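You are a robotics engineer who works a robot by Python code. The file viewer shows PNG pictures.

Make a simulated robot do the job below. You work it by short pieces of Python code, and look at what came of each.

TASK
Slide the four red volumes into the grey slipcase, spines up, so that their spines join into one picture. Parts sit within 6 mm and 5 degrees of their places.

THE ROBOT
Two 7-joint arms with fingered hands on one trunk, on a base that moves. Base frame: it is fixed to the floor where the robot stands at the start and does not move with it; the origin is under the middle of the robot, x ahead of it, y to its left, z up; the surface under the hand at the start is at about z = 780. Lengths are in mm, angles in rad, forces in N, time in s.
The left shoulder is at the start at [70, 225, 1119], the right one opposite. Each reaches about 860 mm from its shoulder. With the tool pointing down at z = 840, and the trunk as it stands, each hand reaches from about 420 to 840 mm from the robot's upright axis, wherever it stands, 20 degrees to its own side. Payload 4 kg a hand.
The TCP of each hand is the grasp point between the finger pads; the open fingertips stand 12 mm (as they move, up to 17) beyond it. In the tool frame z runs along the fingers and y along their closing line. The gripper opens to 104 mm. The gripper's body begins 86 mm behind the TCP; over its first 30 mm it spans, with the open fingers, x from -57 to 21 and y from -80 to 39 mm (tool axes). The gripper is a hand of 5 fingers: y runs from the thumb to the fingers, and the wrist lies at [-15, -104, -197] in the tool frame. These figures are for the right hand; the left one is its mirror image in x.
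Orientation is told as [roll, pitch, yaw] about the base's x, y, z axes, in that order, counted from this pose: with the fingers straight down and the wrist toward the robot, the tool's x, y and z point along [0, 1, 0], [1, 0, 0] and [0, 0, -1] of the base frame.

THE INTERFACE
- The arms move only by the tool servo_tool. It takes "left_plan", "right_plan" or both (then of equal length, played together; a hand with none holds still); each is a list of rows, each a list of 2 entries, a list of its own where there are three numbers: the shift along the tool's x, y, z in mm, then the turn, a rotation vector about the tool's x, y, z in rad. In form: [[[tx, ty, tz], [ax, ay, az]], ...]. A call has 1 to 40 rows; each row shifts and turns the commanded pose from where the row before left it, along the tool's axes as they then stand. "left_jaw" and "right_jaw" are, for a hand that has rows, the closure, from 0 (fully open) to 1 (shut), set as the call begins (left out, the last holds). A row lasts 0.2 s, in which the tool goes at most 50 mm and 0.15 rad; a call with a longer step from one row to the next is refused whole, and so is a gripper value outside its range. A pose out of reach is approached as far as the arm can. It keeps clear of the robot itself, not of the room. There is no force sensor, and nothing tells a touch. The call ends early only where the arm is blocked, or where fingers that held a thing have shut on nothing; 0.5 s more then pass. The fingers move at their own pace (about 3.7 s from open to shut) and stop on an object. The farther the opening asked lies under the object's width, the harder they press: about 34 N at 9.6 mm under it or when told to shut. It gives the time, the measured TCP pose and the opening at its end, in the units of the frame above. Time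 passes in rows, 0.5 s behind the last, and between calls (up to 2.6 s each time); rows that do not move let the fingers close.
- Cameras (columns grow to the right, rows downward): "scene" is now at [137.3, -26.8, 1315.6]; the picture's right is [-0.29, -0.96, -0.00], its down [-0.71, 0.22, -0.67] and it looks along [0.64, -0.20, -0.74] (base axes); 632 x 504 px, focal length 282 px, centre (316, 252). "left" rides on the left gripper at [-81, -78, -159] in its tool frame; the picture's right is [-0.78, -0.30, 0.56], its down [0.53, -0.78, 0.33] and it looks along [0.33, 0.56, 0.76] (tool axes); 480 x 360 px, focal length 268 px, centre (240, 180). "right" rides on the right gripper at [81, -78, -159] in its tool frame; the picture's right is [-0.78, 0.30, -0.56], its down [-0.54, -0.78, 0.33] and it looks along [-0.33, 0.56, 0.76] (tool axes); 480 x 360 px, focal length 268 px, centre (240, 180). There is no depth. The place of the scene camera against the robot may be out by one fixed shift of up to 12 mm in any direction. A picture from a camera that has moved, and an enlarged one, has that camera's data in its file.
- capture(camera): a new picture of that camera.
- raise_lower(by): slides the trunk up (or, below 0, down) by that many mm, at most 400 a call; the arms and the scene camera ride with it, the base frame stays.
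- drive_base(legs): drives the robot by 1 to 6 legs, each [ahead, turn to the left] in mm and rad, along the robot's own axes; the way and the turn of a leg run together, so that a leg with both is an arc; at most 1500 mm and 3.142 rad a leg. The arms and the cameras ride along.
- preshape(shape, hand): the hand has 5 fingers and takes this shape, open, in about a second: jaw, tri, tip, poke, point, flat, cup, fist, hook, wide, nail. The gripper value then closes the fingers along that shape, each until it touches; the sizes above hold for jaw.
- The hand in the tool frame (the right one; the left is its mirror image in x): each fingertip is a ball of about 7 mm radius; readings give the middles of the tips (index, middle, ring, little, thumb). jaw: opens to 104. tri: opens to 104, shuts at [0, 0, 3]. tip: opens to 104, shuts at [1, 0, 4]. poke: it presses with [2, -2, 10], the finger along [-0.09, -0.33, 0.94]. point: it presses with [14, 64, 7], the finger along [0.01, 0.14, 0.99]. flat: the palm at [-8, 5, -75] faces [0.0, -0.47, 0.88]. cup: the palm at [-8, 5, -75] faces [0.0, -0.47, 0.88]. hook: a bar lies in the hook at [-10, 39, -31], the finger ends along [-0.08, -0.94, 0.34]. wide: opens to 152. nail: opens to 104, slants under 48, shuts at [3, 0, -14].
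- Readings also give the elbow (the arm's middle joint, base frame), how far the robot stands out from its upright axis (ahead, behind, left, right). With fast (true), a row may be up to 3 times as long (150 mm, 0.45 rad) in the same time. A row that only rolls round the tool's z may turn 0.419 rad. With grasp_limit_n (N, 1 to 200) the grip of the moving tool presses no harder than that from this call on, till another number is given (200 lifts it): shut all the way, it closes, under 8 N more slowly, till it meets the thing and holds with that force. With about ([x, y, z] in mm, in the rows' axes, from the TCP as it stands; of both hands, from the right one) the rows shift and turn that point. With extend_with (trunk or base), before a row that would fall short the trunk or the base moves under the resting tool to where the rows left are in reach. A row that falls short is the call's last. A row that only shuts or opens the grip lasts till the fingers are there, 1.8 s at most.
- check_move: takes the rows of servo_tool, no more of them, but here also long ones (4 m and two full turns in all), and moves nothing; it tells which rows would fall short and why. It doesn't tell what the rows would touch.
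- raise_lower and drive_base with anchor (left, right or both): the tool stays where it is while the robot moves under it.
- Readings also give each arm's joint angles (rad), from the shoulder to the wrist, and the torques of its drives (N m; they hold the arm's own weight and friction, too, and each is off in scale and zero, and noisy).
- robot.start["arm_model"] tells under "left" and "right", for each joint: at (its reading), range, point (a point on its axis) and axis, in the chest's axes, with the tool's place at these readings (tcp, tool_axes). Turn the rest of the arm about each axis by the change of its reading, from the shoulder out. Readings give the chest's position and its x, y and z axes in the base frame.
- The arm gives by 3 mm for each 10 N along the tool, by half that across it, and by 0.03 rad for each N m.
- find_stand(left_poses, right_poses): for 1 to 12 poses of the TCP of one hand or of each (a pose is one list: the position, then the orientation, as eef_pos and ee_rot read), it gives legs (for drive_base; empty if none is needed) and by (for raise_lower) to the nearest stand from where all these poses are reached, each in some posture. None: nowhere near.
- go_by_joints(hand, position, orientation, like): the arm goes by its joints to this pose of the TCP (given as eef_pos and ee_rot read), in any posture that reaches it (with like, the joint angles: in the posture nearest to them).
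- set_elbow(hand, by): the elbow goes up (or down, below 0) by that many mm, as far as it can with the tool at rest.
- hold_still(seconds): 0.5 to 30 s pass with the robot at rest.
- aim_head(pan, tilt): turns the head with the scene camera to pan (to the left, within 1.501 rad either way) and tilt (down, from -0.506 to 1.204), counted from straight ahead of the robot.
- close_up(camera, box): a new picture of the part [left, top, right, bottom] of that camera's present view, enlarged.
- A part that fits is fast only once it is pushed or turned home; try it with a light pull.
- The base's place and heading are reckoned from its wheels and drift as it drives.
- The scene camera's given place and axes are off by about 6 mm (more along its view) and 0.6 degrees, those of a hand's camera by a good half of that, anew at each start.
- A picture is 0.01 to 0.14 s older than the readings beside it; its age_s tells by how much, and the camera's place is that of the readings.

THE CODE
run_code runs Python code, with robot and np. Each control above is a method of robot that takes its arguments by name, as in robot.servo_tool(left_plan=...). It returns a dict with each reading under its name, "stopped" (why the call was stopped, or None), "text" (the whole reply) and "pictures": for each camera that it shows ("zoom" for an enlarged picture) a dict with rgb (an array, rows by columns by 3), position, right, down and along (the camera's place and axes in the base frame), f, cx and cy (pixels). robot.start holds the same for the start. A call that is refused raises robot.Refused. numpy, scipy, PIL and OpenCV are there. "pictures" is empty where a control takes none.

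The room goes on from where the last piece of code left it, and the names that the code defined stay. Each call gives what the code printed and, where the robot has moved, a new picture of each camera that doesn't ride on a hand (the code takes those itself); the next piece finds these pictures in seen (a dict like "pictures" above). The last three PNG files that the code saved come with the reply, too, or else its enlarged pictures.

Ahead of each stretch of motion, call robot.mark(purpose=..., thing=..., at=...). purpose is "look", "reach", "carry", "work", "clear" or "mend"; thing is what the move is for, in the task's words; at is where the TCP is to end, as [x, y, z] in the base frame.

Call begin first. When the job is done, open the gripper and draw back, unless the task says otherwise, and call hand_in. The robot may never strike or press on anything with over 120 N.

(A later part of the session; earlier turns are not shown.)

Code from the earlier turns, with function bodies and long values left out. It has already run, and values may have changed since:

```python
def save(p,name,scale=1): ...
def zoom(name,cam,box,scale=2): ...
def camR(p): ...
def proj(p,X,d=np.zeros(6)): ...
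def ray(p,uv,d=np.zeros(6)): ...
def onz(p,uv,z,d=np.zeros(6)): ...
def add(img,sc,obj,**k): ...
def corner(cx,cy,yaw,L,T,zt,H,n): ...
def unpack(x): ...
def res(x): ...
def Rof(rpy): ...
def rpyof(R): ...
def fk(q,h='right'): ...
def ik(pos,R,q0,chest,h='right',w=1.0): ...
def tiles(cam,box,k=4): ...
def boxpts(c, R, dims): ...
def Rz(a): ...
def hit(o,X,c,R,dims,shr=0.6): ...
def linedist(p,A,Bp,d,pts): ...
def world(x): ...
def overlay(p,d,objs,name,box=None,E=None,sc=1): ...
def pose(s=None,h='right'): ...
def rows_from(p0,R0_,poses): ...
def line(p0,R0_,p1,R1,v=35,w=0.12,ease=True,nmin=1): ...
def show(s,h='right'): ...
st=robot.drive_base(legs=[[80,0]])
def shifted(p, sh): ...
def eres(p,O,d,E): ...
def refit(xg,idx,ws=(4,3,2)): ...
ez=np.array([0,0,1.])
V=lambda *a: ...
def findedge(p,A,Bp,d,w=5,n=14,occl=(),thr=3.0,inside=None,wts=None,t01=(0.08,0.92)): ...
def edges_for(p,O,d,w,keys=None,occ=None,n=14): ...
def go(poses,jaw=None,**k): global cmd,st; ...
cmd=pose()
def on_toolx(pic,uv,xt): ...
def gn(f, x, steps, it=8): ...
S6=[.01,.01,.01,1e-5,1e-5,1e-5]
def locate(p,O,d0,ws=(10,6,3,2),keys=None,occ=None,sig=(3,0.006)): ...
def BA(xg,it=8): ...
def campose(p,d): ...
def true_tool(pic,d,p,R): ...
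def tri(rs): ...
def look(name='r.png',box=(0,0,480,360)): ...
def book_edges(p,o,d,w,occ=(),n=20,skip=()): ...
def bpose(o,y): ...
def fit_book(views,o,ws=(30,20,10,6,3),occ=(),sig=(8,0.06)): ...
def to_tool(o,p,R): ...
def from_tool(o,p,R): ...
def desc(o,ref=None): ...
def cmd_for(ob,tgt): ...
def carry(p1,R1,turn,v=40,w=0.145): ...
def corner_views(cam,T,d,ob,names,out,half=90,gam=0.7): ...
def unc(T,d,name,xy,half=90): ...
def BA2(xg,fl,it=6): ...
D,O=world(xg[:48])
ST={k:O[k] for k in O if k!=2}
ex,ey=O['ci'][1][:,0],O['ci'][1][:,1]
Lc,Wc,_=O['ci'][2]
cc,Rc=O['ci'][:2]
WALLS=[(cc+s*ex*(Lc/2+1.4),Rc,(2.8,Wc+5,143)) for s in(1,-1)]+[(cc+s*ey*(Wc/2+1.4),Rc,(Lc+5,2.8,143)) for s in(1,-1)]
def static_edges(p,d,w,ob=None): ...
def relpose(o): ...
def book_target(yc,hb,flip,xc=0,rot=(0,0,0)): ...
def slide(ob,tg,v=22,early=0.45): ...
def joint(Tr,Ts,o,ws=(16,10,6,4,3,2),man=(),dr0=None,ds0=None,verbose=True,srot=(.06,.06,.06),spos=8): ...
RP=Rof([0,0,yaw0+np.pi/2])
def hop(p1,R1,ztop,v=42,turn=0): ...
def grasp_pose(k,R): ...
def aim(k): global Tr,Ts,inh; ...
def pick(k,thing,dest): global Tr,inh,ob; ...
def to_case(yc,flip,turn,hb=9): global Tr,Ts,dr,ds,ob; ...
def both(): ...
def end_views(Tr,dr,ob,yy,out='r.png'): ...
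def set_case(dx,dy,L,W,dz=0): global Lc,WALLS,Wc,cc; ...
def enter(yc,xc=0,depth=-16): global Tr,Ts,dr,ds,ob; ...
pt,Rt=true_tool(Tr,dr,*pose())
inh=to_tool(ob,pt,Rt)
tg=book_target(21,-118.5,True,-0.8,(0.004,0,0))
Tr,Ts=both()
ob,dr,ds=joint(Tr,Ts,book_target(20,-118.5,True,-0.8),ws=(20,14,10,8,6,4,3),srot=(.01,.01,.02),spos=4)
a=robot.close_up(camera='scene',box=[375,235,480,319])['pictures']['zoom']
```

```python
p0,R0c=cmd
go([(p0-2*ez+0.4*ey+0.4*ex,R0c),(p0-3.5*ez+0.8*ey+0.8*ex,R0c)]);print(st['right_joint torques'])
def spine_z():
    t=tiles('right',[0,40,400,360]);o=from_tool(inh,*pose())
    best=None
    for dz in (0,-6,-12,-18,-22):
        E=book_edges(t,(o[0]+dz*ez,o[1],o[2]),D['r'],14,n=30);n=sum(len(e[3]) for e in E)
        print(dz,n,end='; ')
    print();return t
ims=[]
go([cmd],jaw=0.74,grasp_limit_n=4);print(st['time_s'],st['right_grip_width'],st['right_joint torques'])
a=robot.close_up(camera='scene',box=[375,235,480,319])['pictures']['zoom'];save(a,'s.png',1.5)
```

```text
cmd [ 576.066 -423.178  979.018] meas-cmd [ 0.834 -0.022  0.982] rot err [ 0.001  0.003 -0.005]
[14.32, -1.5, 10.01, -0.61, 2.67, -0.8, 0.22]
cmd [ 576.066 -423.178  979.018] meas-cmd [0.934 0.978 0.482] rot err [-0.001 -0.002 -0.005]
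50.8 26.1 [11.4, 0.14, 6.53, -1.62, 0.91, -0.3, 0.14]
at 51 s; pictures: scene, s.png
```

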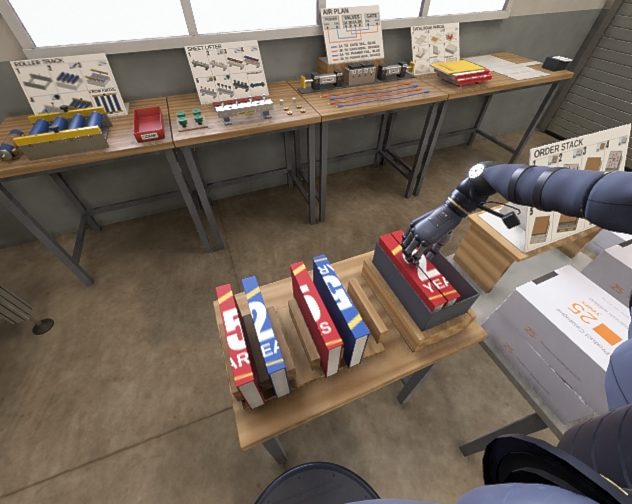

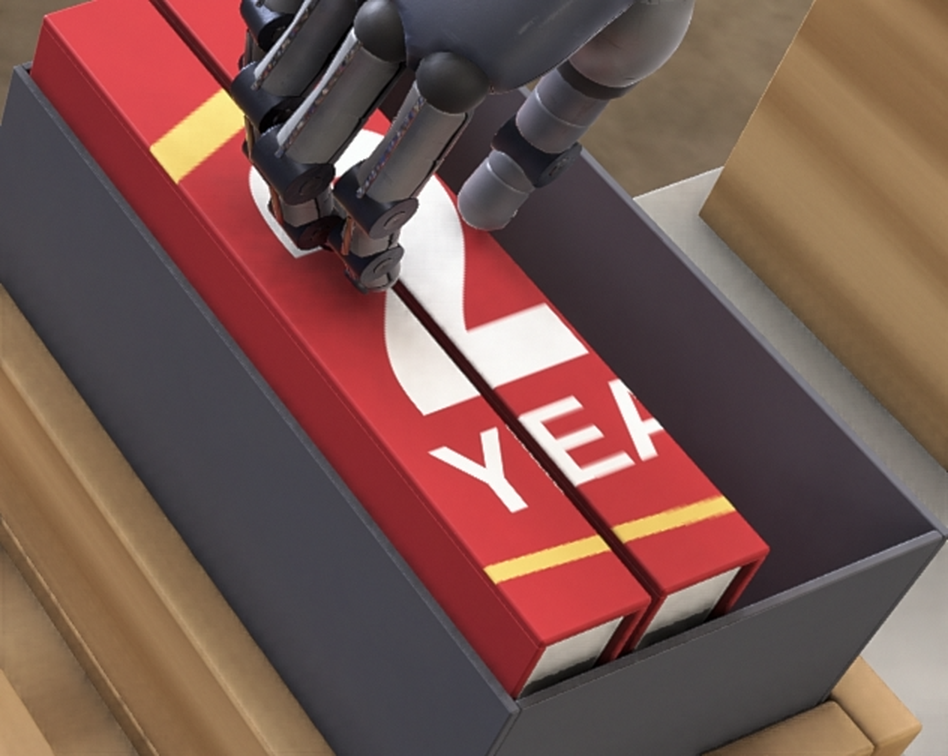

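```python
a=robot.close_up(camera='scene',box=[375,235,480,319])['pictures']['zoom'];save(a,'s.png',2)
Tr,Ts=both()
def statics(T,ws,keys=None,sig=(1.5,0.002)):
    d0=D[T['cam']];d=d0.copy()
    for w in ws:
        E=[e for e in static_edges(T,d,w) if keys is None or e[0] in keys]
        d,cv,r=gn(lambda d:(eres(T,ST,d,E)/max(1,w/3),(d-d0)/np.r_[[sig[0]]*3,[sig[1]]*3]),d,np.array(S6),5)
    print(T['cam'],d-d0,[(e[0],e[1]+e[2],len(e[3]),round(float(np.median(eres(T,ST,d,[e]))),1)) for e in E if isinstance(e[0],str)])
    return d
ST['EA']=book_target(18,-141.9,True,-1.5)
dr=statics(Tr,(40,30,20,12,8),keys=['ci',4,3,1,0])
overlay(Tr,dr,[ST['EA'],ST['Y'],O['ci'],ST[4]],'r.png',[0,0,1600,1440],sc=0.85)
```

```text
r [-0.27   0.057 -0.417  0.001  0.    -0.   ] [('ci', 'FLFR', 3, 0.4), ('ci', 'FRNR', 5, -0.1)]
at 51 s; pictures: s.png, r.png
```

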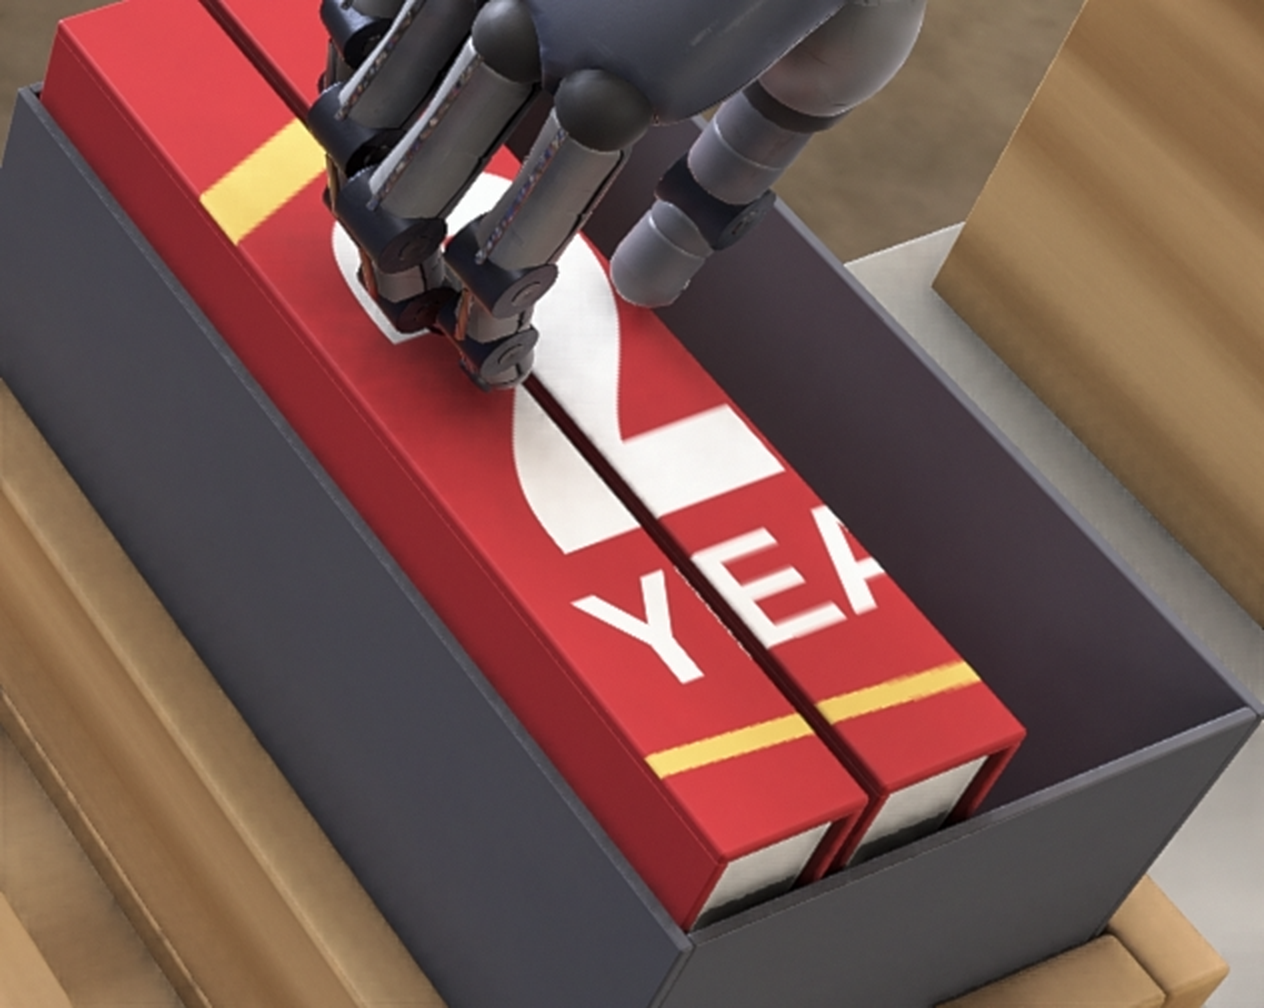

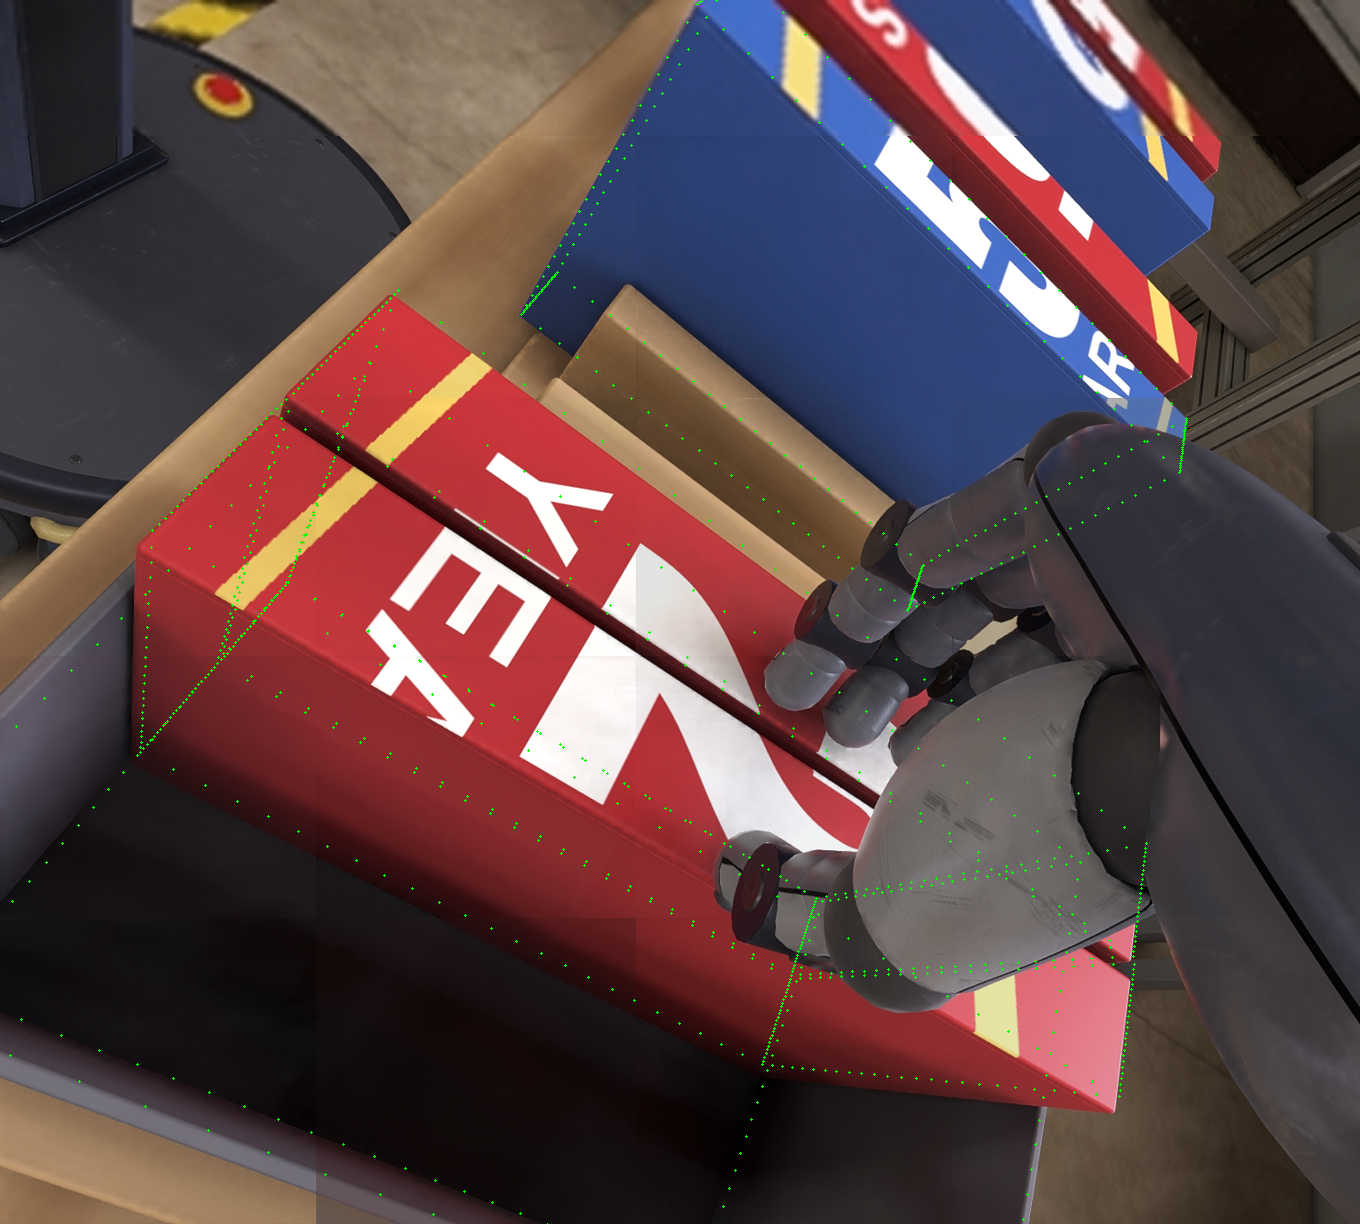

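```python
o0=ST.pop('EA')
ST['Y']=(ST['Y'][0]-0.7*ey,ST['Y'][1],ST['Y'][2])
ob,dr,ds=joint(Tr,Ts,book_target(15.5,-141.9,True,-1.5),ws=(20,14,10,8,6,4,3),srot=(.02,.003,.02),spos=4)
ST['EA']=ob
GT=V(-1.5,1.0,-9.5)
g=grasp_pose(0,RP)
robot.mark(purpose='reach',thing='red volume with the 5 and AR',at=[float(v) for v in g])
go(hop(g+36*ez,RP,1010),jaw=0.60,grasp_limit_n=200);show(st)
pt,Rt=aim(0)
Ts=tiles('scene',[200,170,520,420])
save(Ts['rgb'][850:1350,1450:2000],'s.png',2)
```

```text
r [('b', 'FLFR', 40, -0.2), ('b', 'FRNR', 11, -0.1), ('b', 'NRNL', 40, 0.1), ('b', 'NLFL', 23, -0.3), ('b', 'FLbFL', 40, -0.9), ('b', 'NLbNL', 37, 0.1), ('b', 'bNLbFL', 40, -0.1), ('ci', 'FLFR', 3, -1.5), ('Y', 'FLFR', 14, 0.1), ('Y', 'FRNR', 6, 0.1), ('Y', 'NRNL', 2, 0.4), ('Y', 'NLFL', 9, -0.5)]
  s [('b', 'FRNR', 22, -0.2), ('b', 'NRNL', 30, -0.2), ('b', 'NLFL', 19, -0.8), ('b', 'FLbFL', 5, 0.4), ('ci', 'FRNR', 11, -0.1), ('ci', 'NRNL', 10, -0.3), ('ci', 'NLFL', 14, 0.1), ('Y', 'FLFR', 13, -0.5), ('Y', 'FRNR', 14, -1.3), ('Y', 'NRNL', 14, 0.1), ('Y', 'NLFL', 14, 0.3)]
 dcam [ 0.865 -0.584  0.535 -0.    -0.001 -0.   ] [-0.908  0.138 -0.407  0.     0.001 -0.002] dims [239.57   33.75  169.204]
 top [-1.511 14.998 27.046] bottom [  -1.358   14.466 -142.157] rot [-0.003 -0.001 -0.003]
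 bottom corners {'bFL': [-121.2, -2.0, -142.2], 'bFR': [-121.1, 31.7, -142.3], 'bNL': [118.4, -2.8, -142.0], 'bNR': [118.5, 31.0, -142.1]} half [121.75  70.  ]
cmd [536.515  55.044 988.575] meas-cmd [ 1.385  3.256 -1.575] rot err [ 0.001 -0.008  0.004]
stopped None t 54.9
  right_eef_pos [537.9, 58.3, 987.0]
  right_ee_rot [-0.008, 0.0, 1.662]
  right_grip_width 38.8
  right_fingertips [[6.3, 27.4, 4.3], [-10.3, 28.1, 4.2], [-27.5, 28.3, -0.9], [-42.0, 31.5, -13.3], [0.1, -28.2, 3.1]]
  right_joint angles [1.689, 0.271, -2.14, 1.634, 2.149, -0.463, -0.733]
  right_joint torques [14.73, 1.04, 6.89, -0.83, 0.23, 1.01, 0.19]
  right_elbow [467.2, -299.4, 1343.3]
  chest position [79.8, -1.1, 1315.7]
  robot x, y, heading [81.8, -0.9, 0.001]
 fit 0.1631328282090294 65 [ 0.191 -0.816  1.467 -0.     0.003  0.   ] book in tool [ 1.165 -3.83  24.515] tool rpy [-0.011 -0.002  1.661]
at 55 s; pictures: scene, r.png, s.png
```

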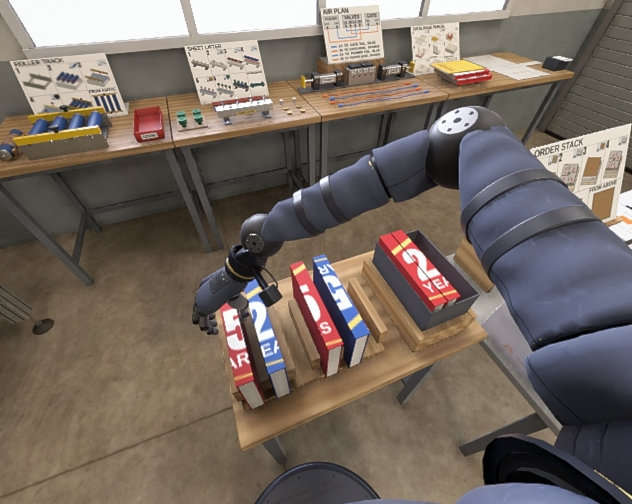

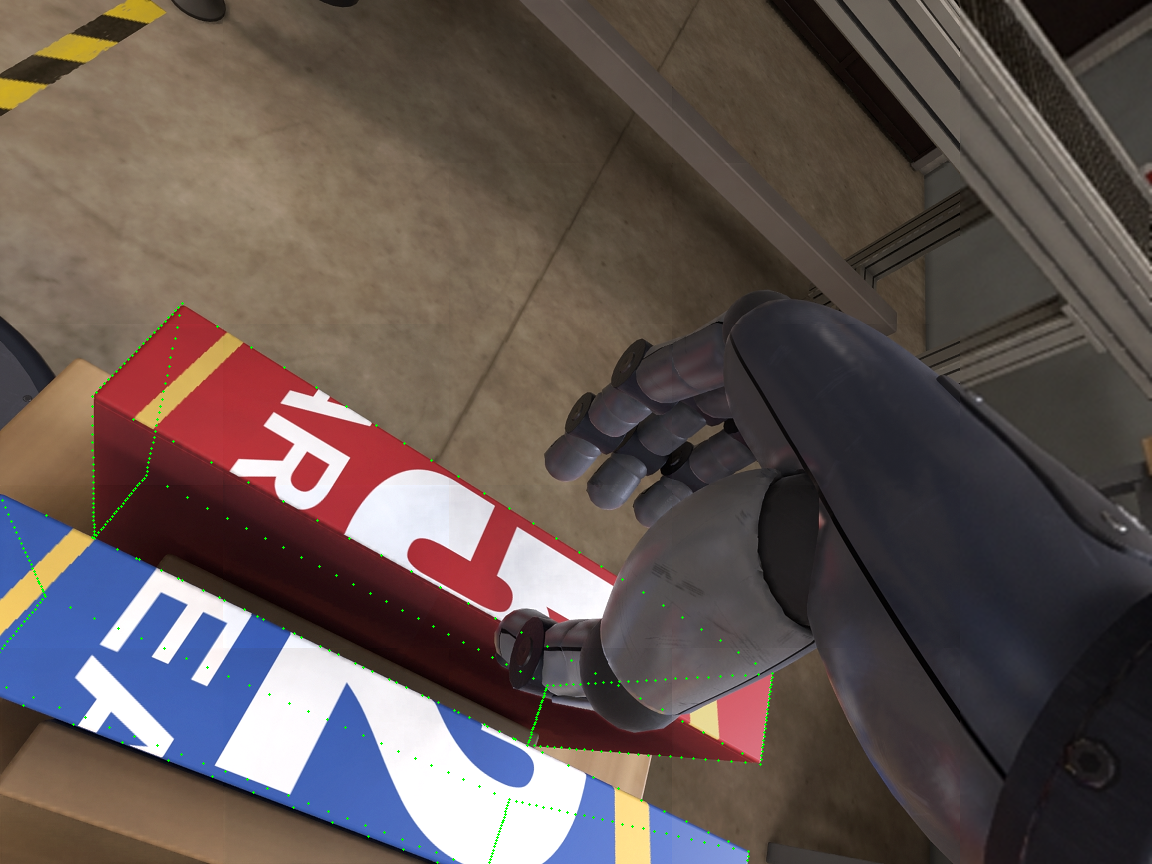

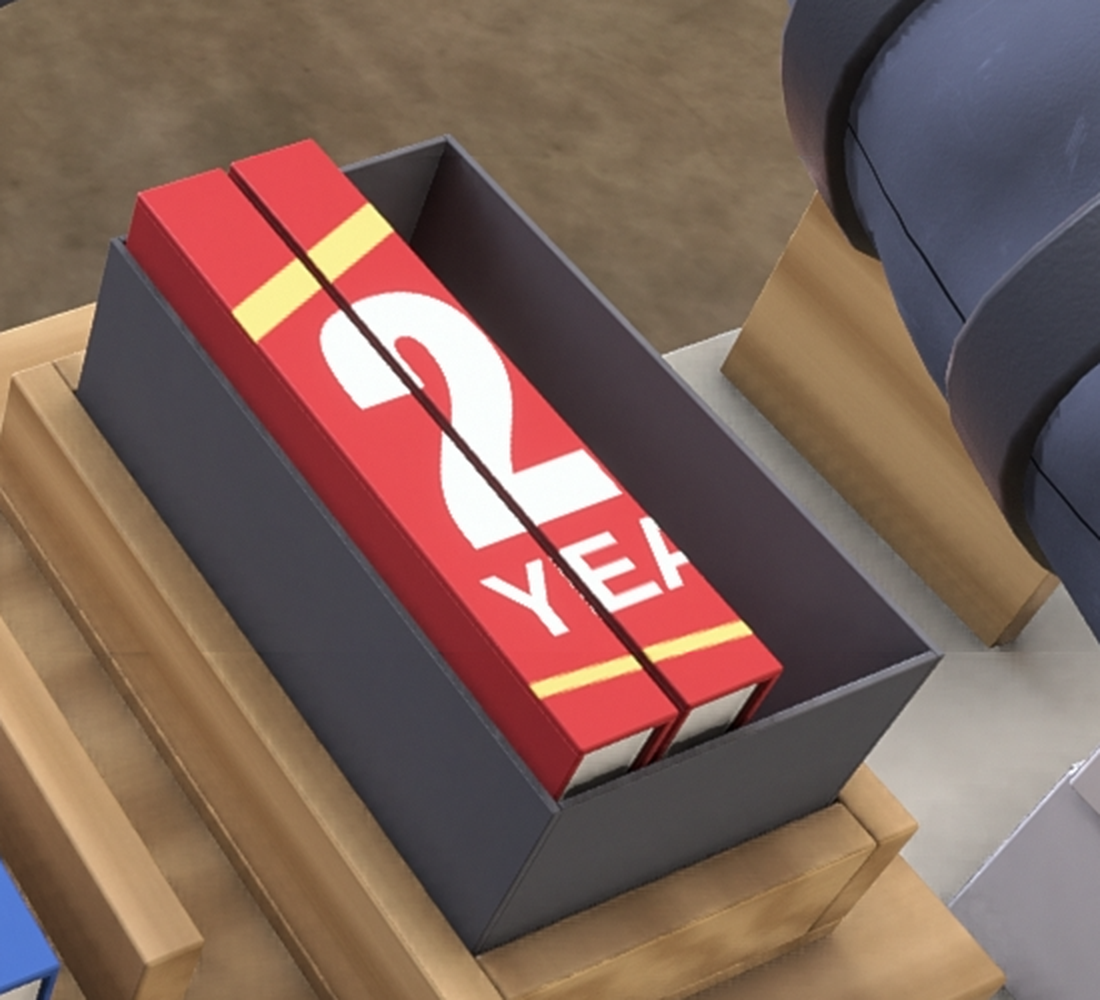

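```python
Ts_two=Ts
GT=V(-1.5,0.8,-10)
pick(0,'red volume with the 5 and AR',cc-15*ey+38*ez)
```

```text
cmd [534.639  50.285 954.025] meas-cmd [ 2.061  0.515 -1.125] rot err [-0.001 -0.008  0.004]
cmd [534.639  50.285 954.025] meas-cmd [ 2.061  0.615 -0.725] rot err [ 0.004 -0.002  0.006]
23.4 [[6.8, 19.2, 3.8], [-10.8, 21.2, 3.1], [-27.2, 21.5, -0.5], [-42.8, 18.6, -12.3], [-0.5, -21.8, 3.7]]
cmd [ 534.639   50.285 1149.025] meas-cmd [-1.439  0.115 -0.125] rot err [ 0.003  0.001 -0.002]
stopped None t 60.6
  right_eef_pos [533.2, 50.4, 1148.9]
  right_ee_rot [0.001, -0.003, 1.656]
  right_grip_width 23.7
  right_fingertips [[7.2, 20.1, 4.7], [-9.4, 21.3, 3.7], [-27.2, 21.5, -0.5], [-42.7, 16.5, -13.1], [-0.2, -23.6, 2.9]]
  right_joint angles [1.97, 0.372, -1.976, 1.74, 2.297, -0.709, -0.641]
  right_joint torques [16.73, 1.78, 11.67, -3.53, 1.05, 2.08, 0.23]
  right_elbow [441.6, -327.0, 1429.4]
  chest position [79.6, -0.3, 1317.3]
  robot x, y, heading [81.8, -0.9, 0.001]
 edges r [('FLFR', 5, 0.1), ('FRNR', 11, 0.4), ('NRNL', 20, 0.1), ('NLFL', 6, 0.1), ('FRbFR', 20, 0.2), ('NRbNR', 20, 0.3), ('bFRbNR', 20, 0.3)]
 top [ -3.838  -4.707 196.474] bottom [-7.65  -4.683 27.517] rot [-0.     0.023 -0.015]
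[-1.352  0.668 -9.648]
at 61 s; pictures: scene, r.png
```

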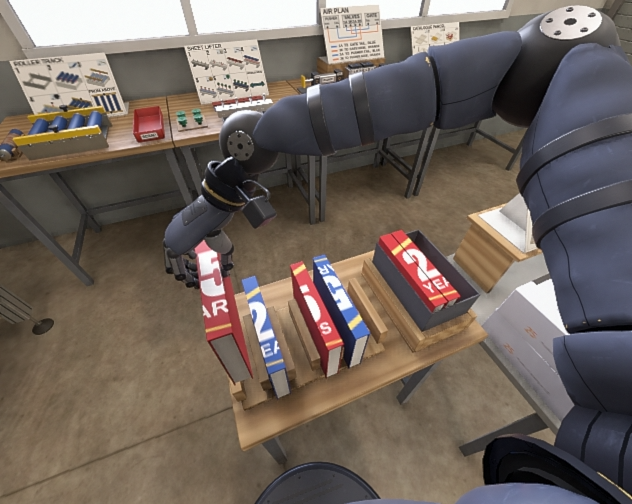

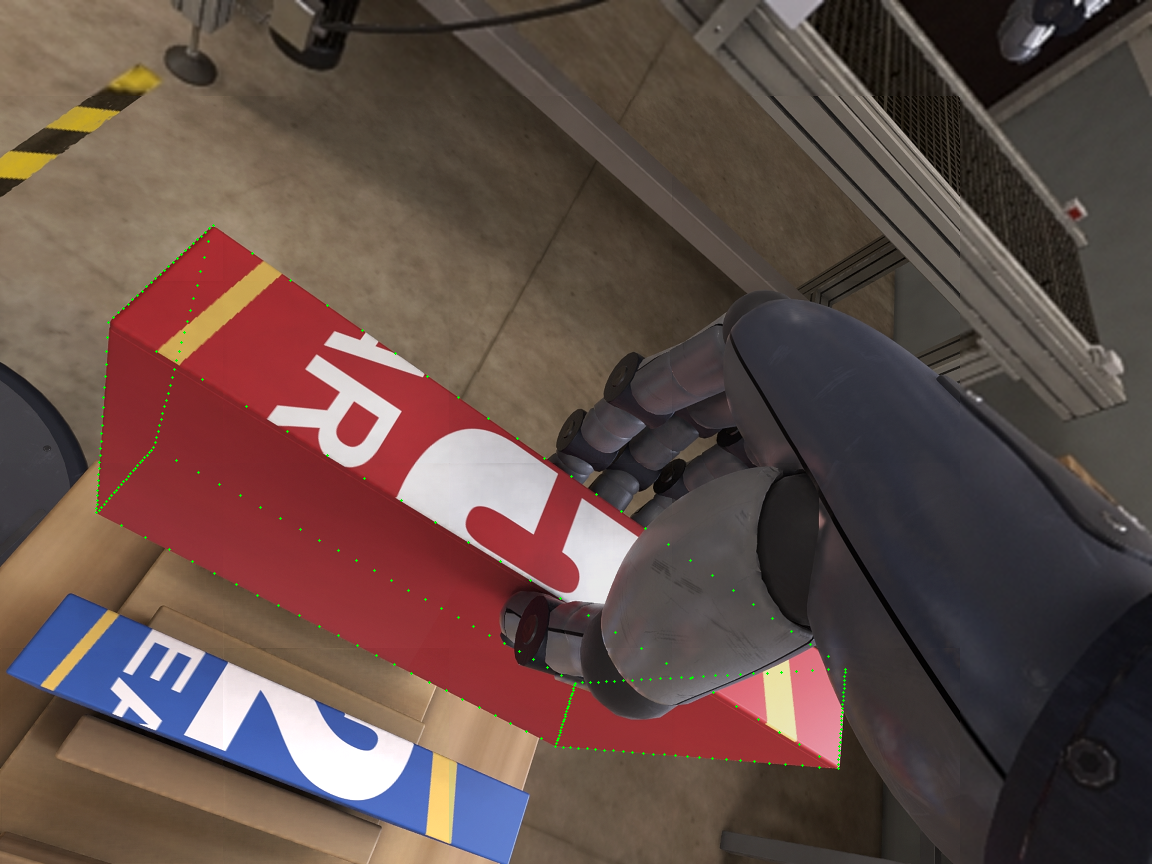

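```python
def to_case(yc,flip,turn,hb=9,xc=-1):
    global Tr,Ts,ob,dr,ds
    p1,R1=cmd_for(ob,book_target(yc,44,flip,xc))
    ps=carry(p1,R1,turn)
    ps+=[(p1-ez*(44-hb)*f,R1) for f in (.25,.58,.85,1)]
    print(len(ps));go(ps);show(st)
    Tr,Ts=both()
    ob=fit_book([(Tr,D['r'])],from_tool(inh,*pose()));desc(ob)
    ob,dr,ds=joint(Tr,Ts,ob,ws=(20,14,10,8,6,4,3))
    overlay(Ts,ds,[ob,O['ci']],'s.png',[1450,700,2080,1350],sc=1.6)
    end_views(Tr,dr,ob,yc-22)
to_case(-31,False,0)
```

```text
21
cmd [ 584.321 -474.659 1108.63 ] meas-cmd [1.179 0.359 3.57 ] rot err [-0.001  0.001 -0.002]
stopped None t 65.9
  right_eef_pos [585.5, -474.3, 1112.2]
  right_ee_rot [-0.021, 0.001, 1.672]
  right_grip_width 24.7
  right_fingertips [[7.2, 20.1, 4.7], [-11.1, 20.1, 3.3], [-27.6, 19.9, 1.1], [-42.7, 16.5, -13.1], [-0.2, -23.6, 2.9]]
  right_joint angles [1.822, 1.133, -2.018, 1.044, 2.402, -1.581, -1.847]
  right_joint torques [14.7, -4.63, 9.71, -1.83, 2.08, -0.55, 0.24]
  right_elbow [305.0, -517.5, 1346.7]
  chest position [81.0, -2.3, 1316.3]
  robot x, y, heading [81.8, -0.9, 0.001]
 edges r [('FLFR', 8, 0.1), ('FRNR', 15, 1.6), ('NRNL', 20, 0.2), ('NLFL', 6, 0.2), ('FRbFR', 20, 0.9), ('NRbNR', 20, 0.3), ('bFRbNR', 20, 0.3)]
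 top [  1.07  -31.477 178.634] bottom [ -2.127 -31.7     9.664] rot [-0.001  0.019 -0.01 ]
  r [('b', 'FLFR', 16, -0.2), ('b', 'FRNR', 26, -1.6), ('b', 'NRNL', 40, -0.3), ('b', 'NLFL', 13, 0.3), ('b', 'FRbFR', 40, 0.4), ('b', 'NRbNR', 40, -0.2), ('b', 'bFRbNR', 40, -0.2), ('ci', 'FRNR', 14, 1.1)]
  s [('b', 'FLFR', 30, -0.2), ('b', 'FRNR', 14, 0.2), ('b', 'NLFL', 22, -0.3), ('b', 'FLbFL', 30, -0.3), ('b', 'NRbNR', 30, 0.2), ('b', 'bNLbFL', 10, -0.9), ('ci', 'NRNL', 14, -0.4), ('ci', 'NLFL', 14, 0.6), ('Y', 'FLFR', 14, -0.4), ('Y', 'FRNR', 14, -0.7), ('Y', 'NRNL', 14, -0.2), ('Y', 'NLFL', 14, 0.2), ('EA', 'FLFR', 14, -0.2), ('EA', 'FRNR', 14, -0.5), ('EA', 'NRNL', 14, -1.0), ('EA', 'NLFL', 12, 0.4)]
 dcam [ 2.611  2.742 -0.827  0.005 -0.004  0.   ] [-1.118 -0.091 -0.845  0.     0.002 -0.002] dims [240.132  33.75  169.815]
 top [  3.537 -32.582 179.326] bottom [ -0.555 -32.538   9.56 ] rot [ 0.     0.024 -0.007]
 bottom corners {'bFL': [119.6, -16.5, 6.7], 'bFR': [119.4, -50.2, 6.7], 'bNL': [-120.5, -14.9, 12.5], 'bNR': [-120.7, -48.6, 12.5]} half [121.75  70.  ]
origin 53 786
origin 824 1172
at 66 s; pictures: scene, s.png, r.png
```

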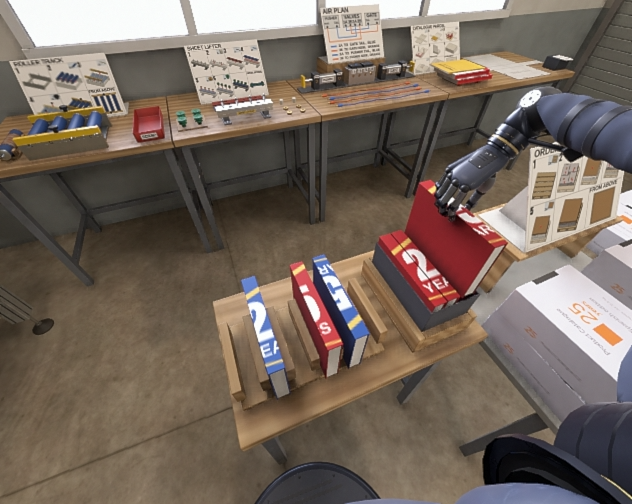

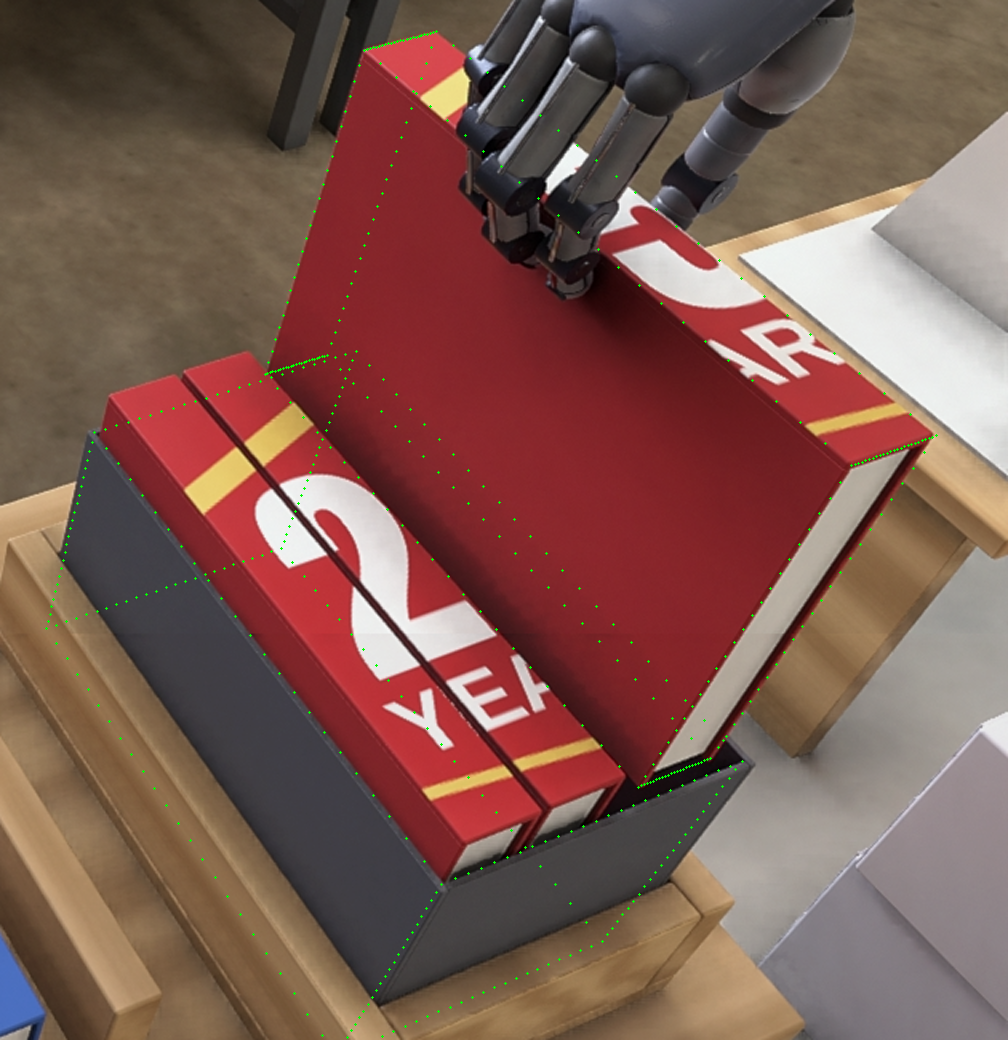

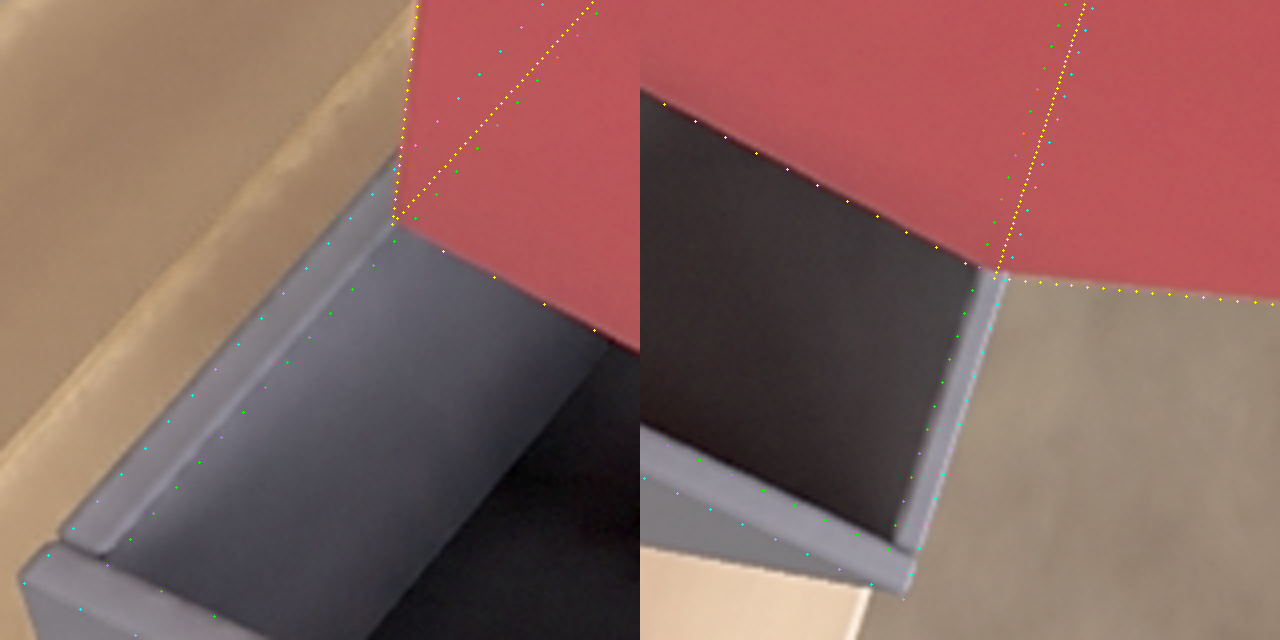

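```python
def enter(yc,xc=0,depth=-16,h0=4):
    global Tr,Ts,ob,dr,ds
    bt,rv,flip=relpose(ob)
    p1,R1=cmd_for(ob,book_target(yc,h0,flip,xc,(rv[0],rv[1],rv[2]*0.3)))
    ps=line(*cmd,p1,R1,nmin=2)+[(p1-(ez+ex*rv[1]*0.5)*(h0-depth)*f,R1) for f in (.08,.2,.35,.53,.75,1)]
    go(ps);print(st['right_joint torques'])
    Tr,Ts=both()
    ob,dr,ds=joint(Tr,Ts,book_target(yc,depth,flip,xc,(rv[0],rv[1],0)),ws=(20,14,10,8,6,4,3))
    overlay(Tr,dr,[ob,O['ci']],'r.png',[0,300,1500,1440],sc=0.7)
    overlay(Ts,ds,[ob,O['ci']],'s.png',[1450,700,2080,1350],sc=1.4)
enter(-29,-0.4,-18,6)
```

```text
cmd [ 583.873 -471.151 1081.07 ] meas-cmd [ 1.527 -0.249  0.33 ] rot err [-0.     0.003  0.003]
[15.22, -2.37, 9.62, -1.65, 2.02, -0.74, 0.23]
  r [('b', 'FLFR', 15, -0.2), ('b', 'FRNR', 27, -2.1), ('b', 'NRNL', 40, -0.2), ('b', 'NLFL', 13, 0.1), ('b', 'FRbFR', 40, 0.4), ('b', 'NRbNR', 40, -0.3), ('b', 'bFRbNR', 40, -0.2), ('ci', 'FRNR', 14, 0.8)]
  s [('b', 'FLFR', 30, -0.0), ('b', 'FRNR', 12, 0.7), ('b', 'NLFL', 23, -0.3), ('b', 'FLbFL', 25, -0.1), ('b', 'NRbNR', 29, 0.2), ('ci', 'NRNL', 14, -0.4), ('ci', 'NLFL', 14, 0.6), ('Y', 'FLFR', 14, -0.4), ('Y', 'FRNR', 14, -0.7), ('Y', 'NRNL', 14, -0.2), ('Y', 'NLFL', 14, 0.2), ('EA', 'FLFR', 13, -0.2), ('EA', 'FRNR', 14, -0.5), ('EA', 'NRNL', 14, -1.0), ('EA', 'NLFL', 12, 0.4)]
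 dcam [ 2.654  2.897 -0.694  0.005 -0.001  0.   ] [-1.442 -0.093 -0.825  0.     0.002 -0.002] dims [240.058  33.75  169.436]
 top [  3.341 -29.264 151.105] bottom [ -0.184 -29.943 -18.293] rot [-0.004  0.021  0.002]
 bottom corners {'bFL': [119.8, -12.8, -20.9], 'bFR': [119.9, -46.5, -20.7], 'bNL': [-120.2, -13.3, -15.9], 'bNR': [-120.1, -47.1, -15.7]} half [121.75  70.  ]
at 68 s; pictures: scene, r.png, s.png
```

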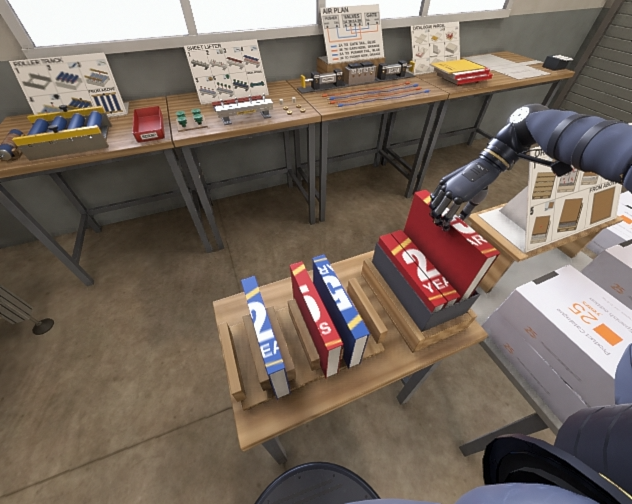

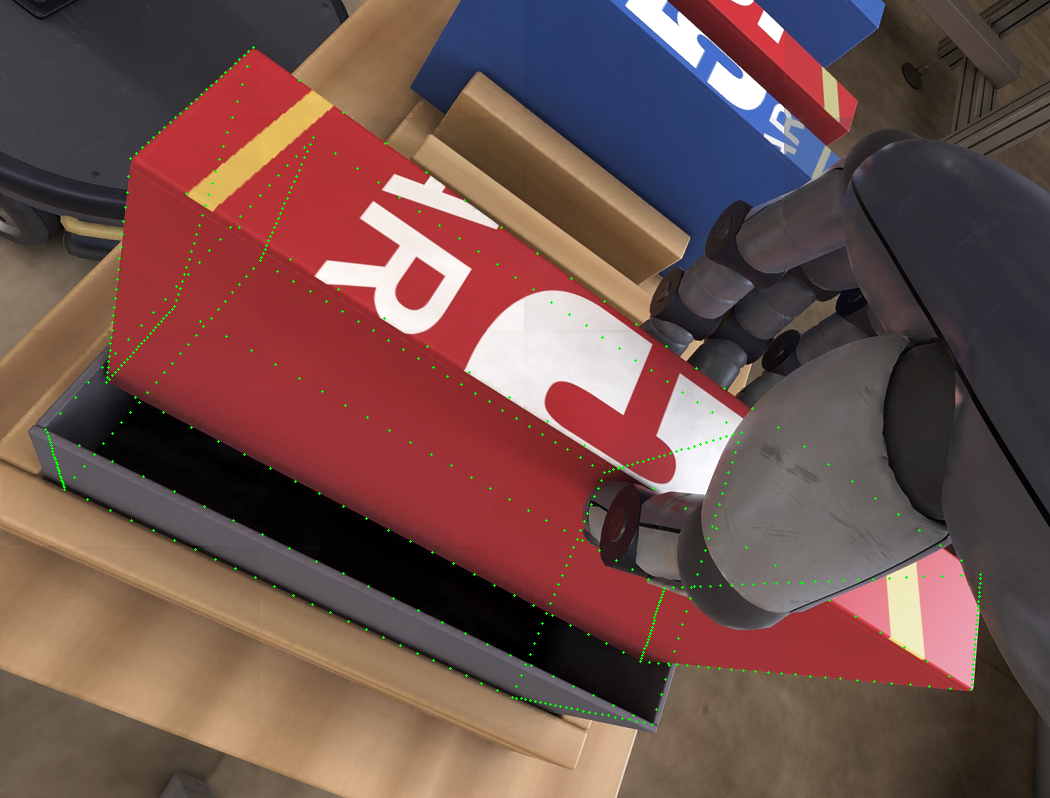

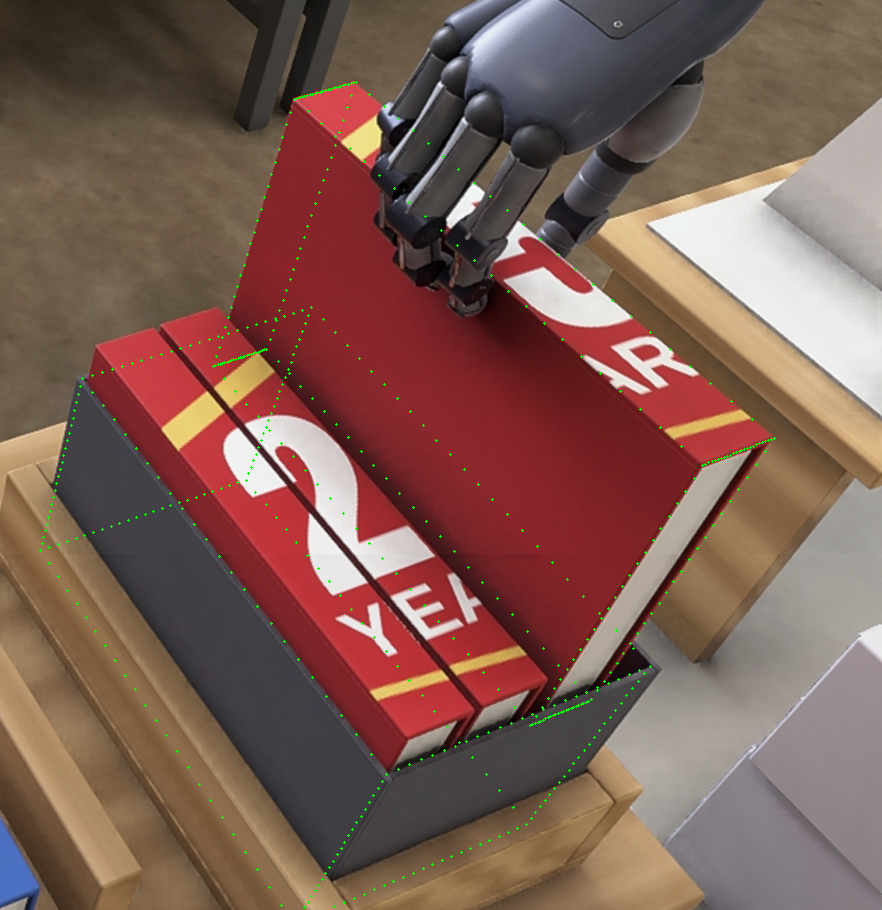

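```python
pt,Rt=true_tool(Tr,dr,*pose());inh=to_tool(ob,pt,Rt);print(inh[0])
tg1=book_target(-20.5,-118,False,-2.5,(0.04,0.012,0))
tg2=book_target(-8,-119,False,-2.5,(0.065,0.012,0))
tg3=book_target(-14,-121.5,False,-2.5,(0.016,0.012,0))
c2=cmd_for(ob,tg2);c3=cmd_for(ob,tg3)
go(slide(ob,tg1,early=0.8))
robot.mark(purpose='work',thing='push the EA volume up to the Y volume',at=[float(v) for v in c2[0]])
go(line(*cmd,*c2,nmin=4));show(st)
Tr,Ts=both()
oEA=ST.pop('EA')
ob,dr,ds=joint(Tr,Ts,book_target(-15,-119,False,-1,(0.03,0.005,0)),ws=(30,20,14,10,8,6,4,3),srot=(.03,.01,.02),spos=4)
overlay(Tr,dr,[ob,O['ci']],'r.png',[0,200,1500,1440],sc=0.7)
a=robot.close_up(camera='scene',box=[375,230,480,314])['pictures']['zoom'];save(a,'s.png',2)
```

```text
[-0.14   0.501 -8.727]
cmd [ 579.956 -469.055  981.263] meas-cmd [-0.156  2.055 -0.863] rot err [-0.    -0.003 -0.001]
cmd [ 579.211 -460.57   980.068] meas-cmd [-0.411  0.47   1.132] rot err [-0.003 -0.003 -0.006]
stopped None t 71.6
  right_eef_pos [578.8, -460.1, 981.2]
  right_ee_rot [-0.035, -0.065, 1.671]
  right_grip_width 23.9
  right_fingertips [[6.4, 19.2, 4.1], [-11.1, 20.1, 3.3], [-26.5, 19.9, 0.5], [-42.7, 16.5, -13.1], [-0.3, -24.2, 2.8]]
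  right_joint angles [1.482, 1.077, -1.977, 0.956, 2.531, -1.398, -2.066]
  right_joint torques [14.54, 0.85, 9.0, -1.79, 2.57, -1.45, 0.18]
  right_elbow [320.5, -507.1, 1293.3]
  chest position [80.8, -1.6, 1315.9]
  robot x, y, heading [81.8, -0.9, 0.001]
  r [('b', 'FLFR', 13, 0.0), ('b', 'FRNR', 24, -0.5), ('b', 'NRNL', 40, -0.2), ('b', 'NLFL', 13, -0.3), ('b', 'FRbFR', 34, 0.1), ('b', 'NRbNR', 14, -0.6), ('ci', 'FLFR', 3, -0.3), ('ci', 'FRNR', 14, 0.2), ('Y', 'FLFR', 14, 0.2)]
  s [('b', 'FLFR', 30, -0.2), ('b', 'FRNR', 14, 0.3), ('b', 'NLFL', 24, -0.1), ('b', 'FLbFL', 4, 0.1), ('b', 'NRbNR', 8, 0.2), ('ci', 'NRNL', 9, -0.6), ('ci', 'NLFL', 14, 0.5), ('Y', 'FLFR', 14, -0.6), ('Y', 'FRNR', 14, -0.8), ('Y', 'NRNL', 14, 0.1), ('Y', 'NLFL', 13, 0.2)]
 dcam [ 0.077  0.933 -1.316  0.003 -0.001 -0.   ] [-1.676 -0.364 -0.655 -0.     0.003 -0.002] dims [240.694  33.75  169.   ]
 top [ -2.622 -19.359  48.056] bottom [  -2.152  -19.27  -120.943] rot [ 0.001 -0.003  0.002]
 bottom corners {'bFL': [118.2, -2.2, -120.6], 'bFR': [118.2, -36.0, -120.6], 'bNL': [-122.5, -2.6, -121.3], 'bNR': [-122.5, -36.3, -121.3]} half [121.75  70.  ]
at 72 s; pictures: scene, r.png, s.png
```

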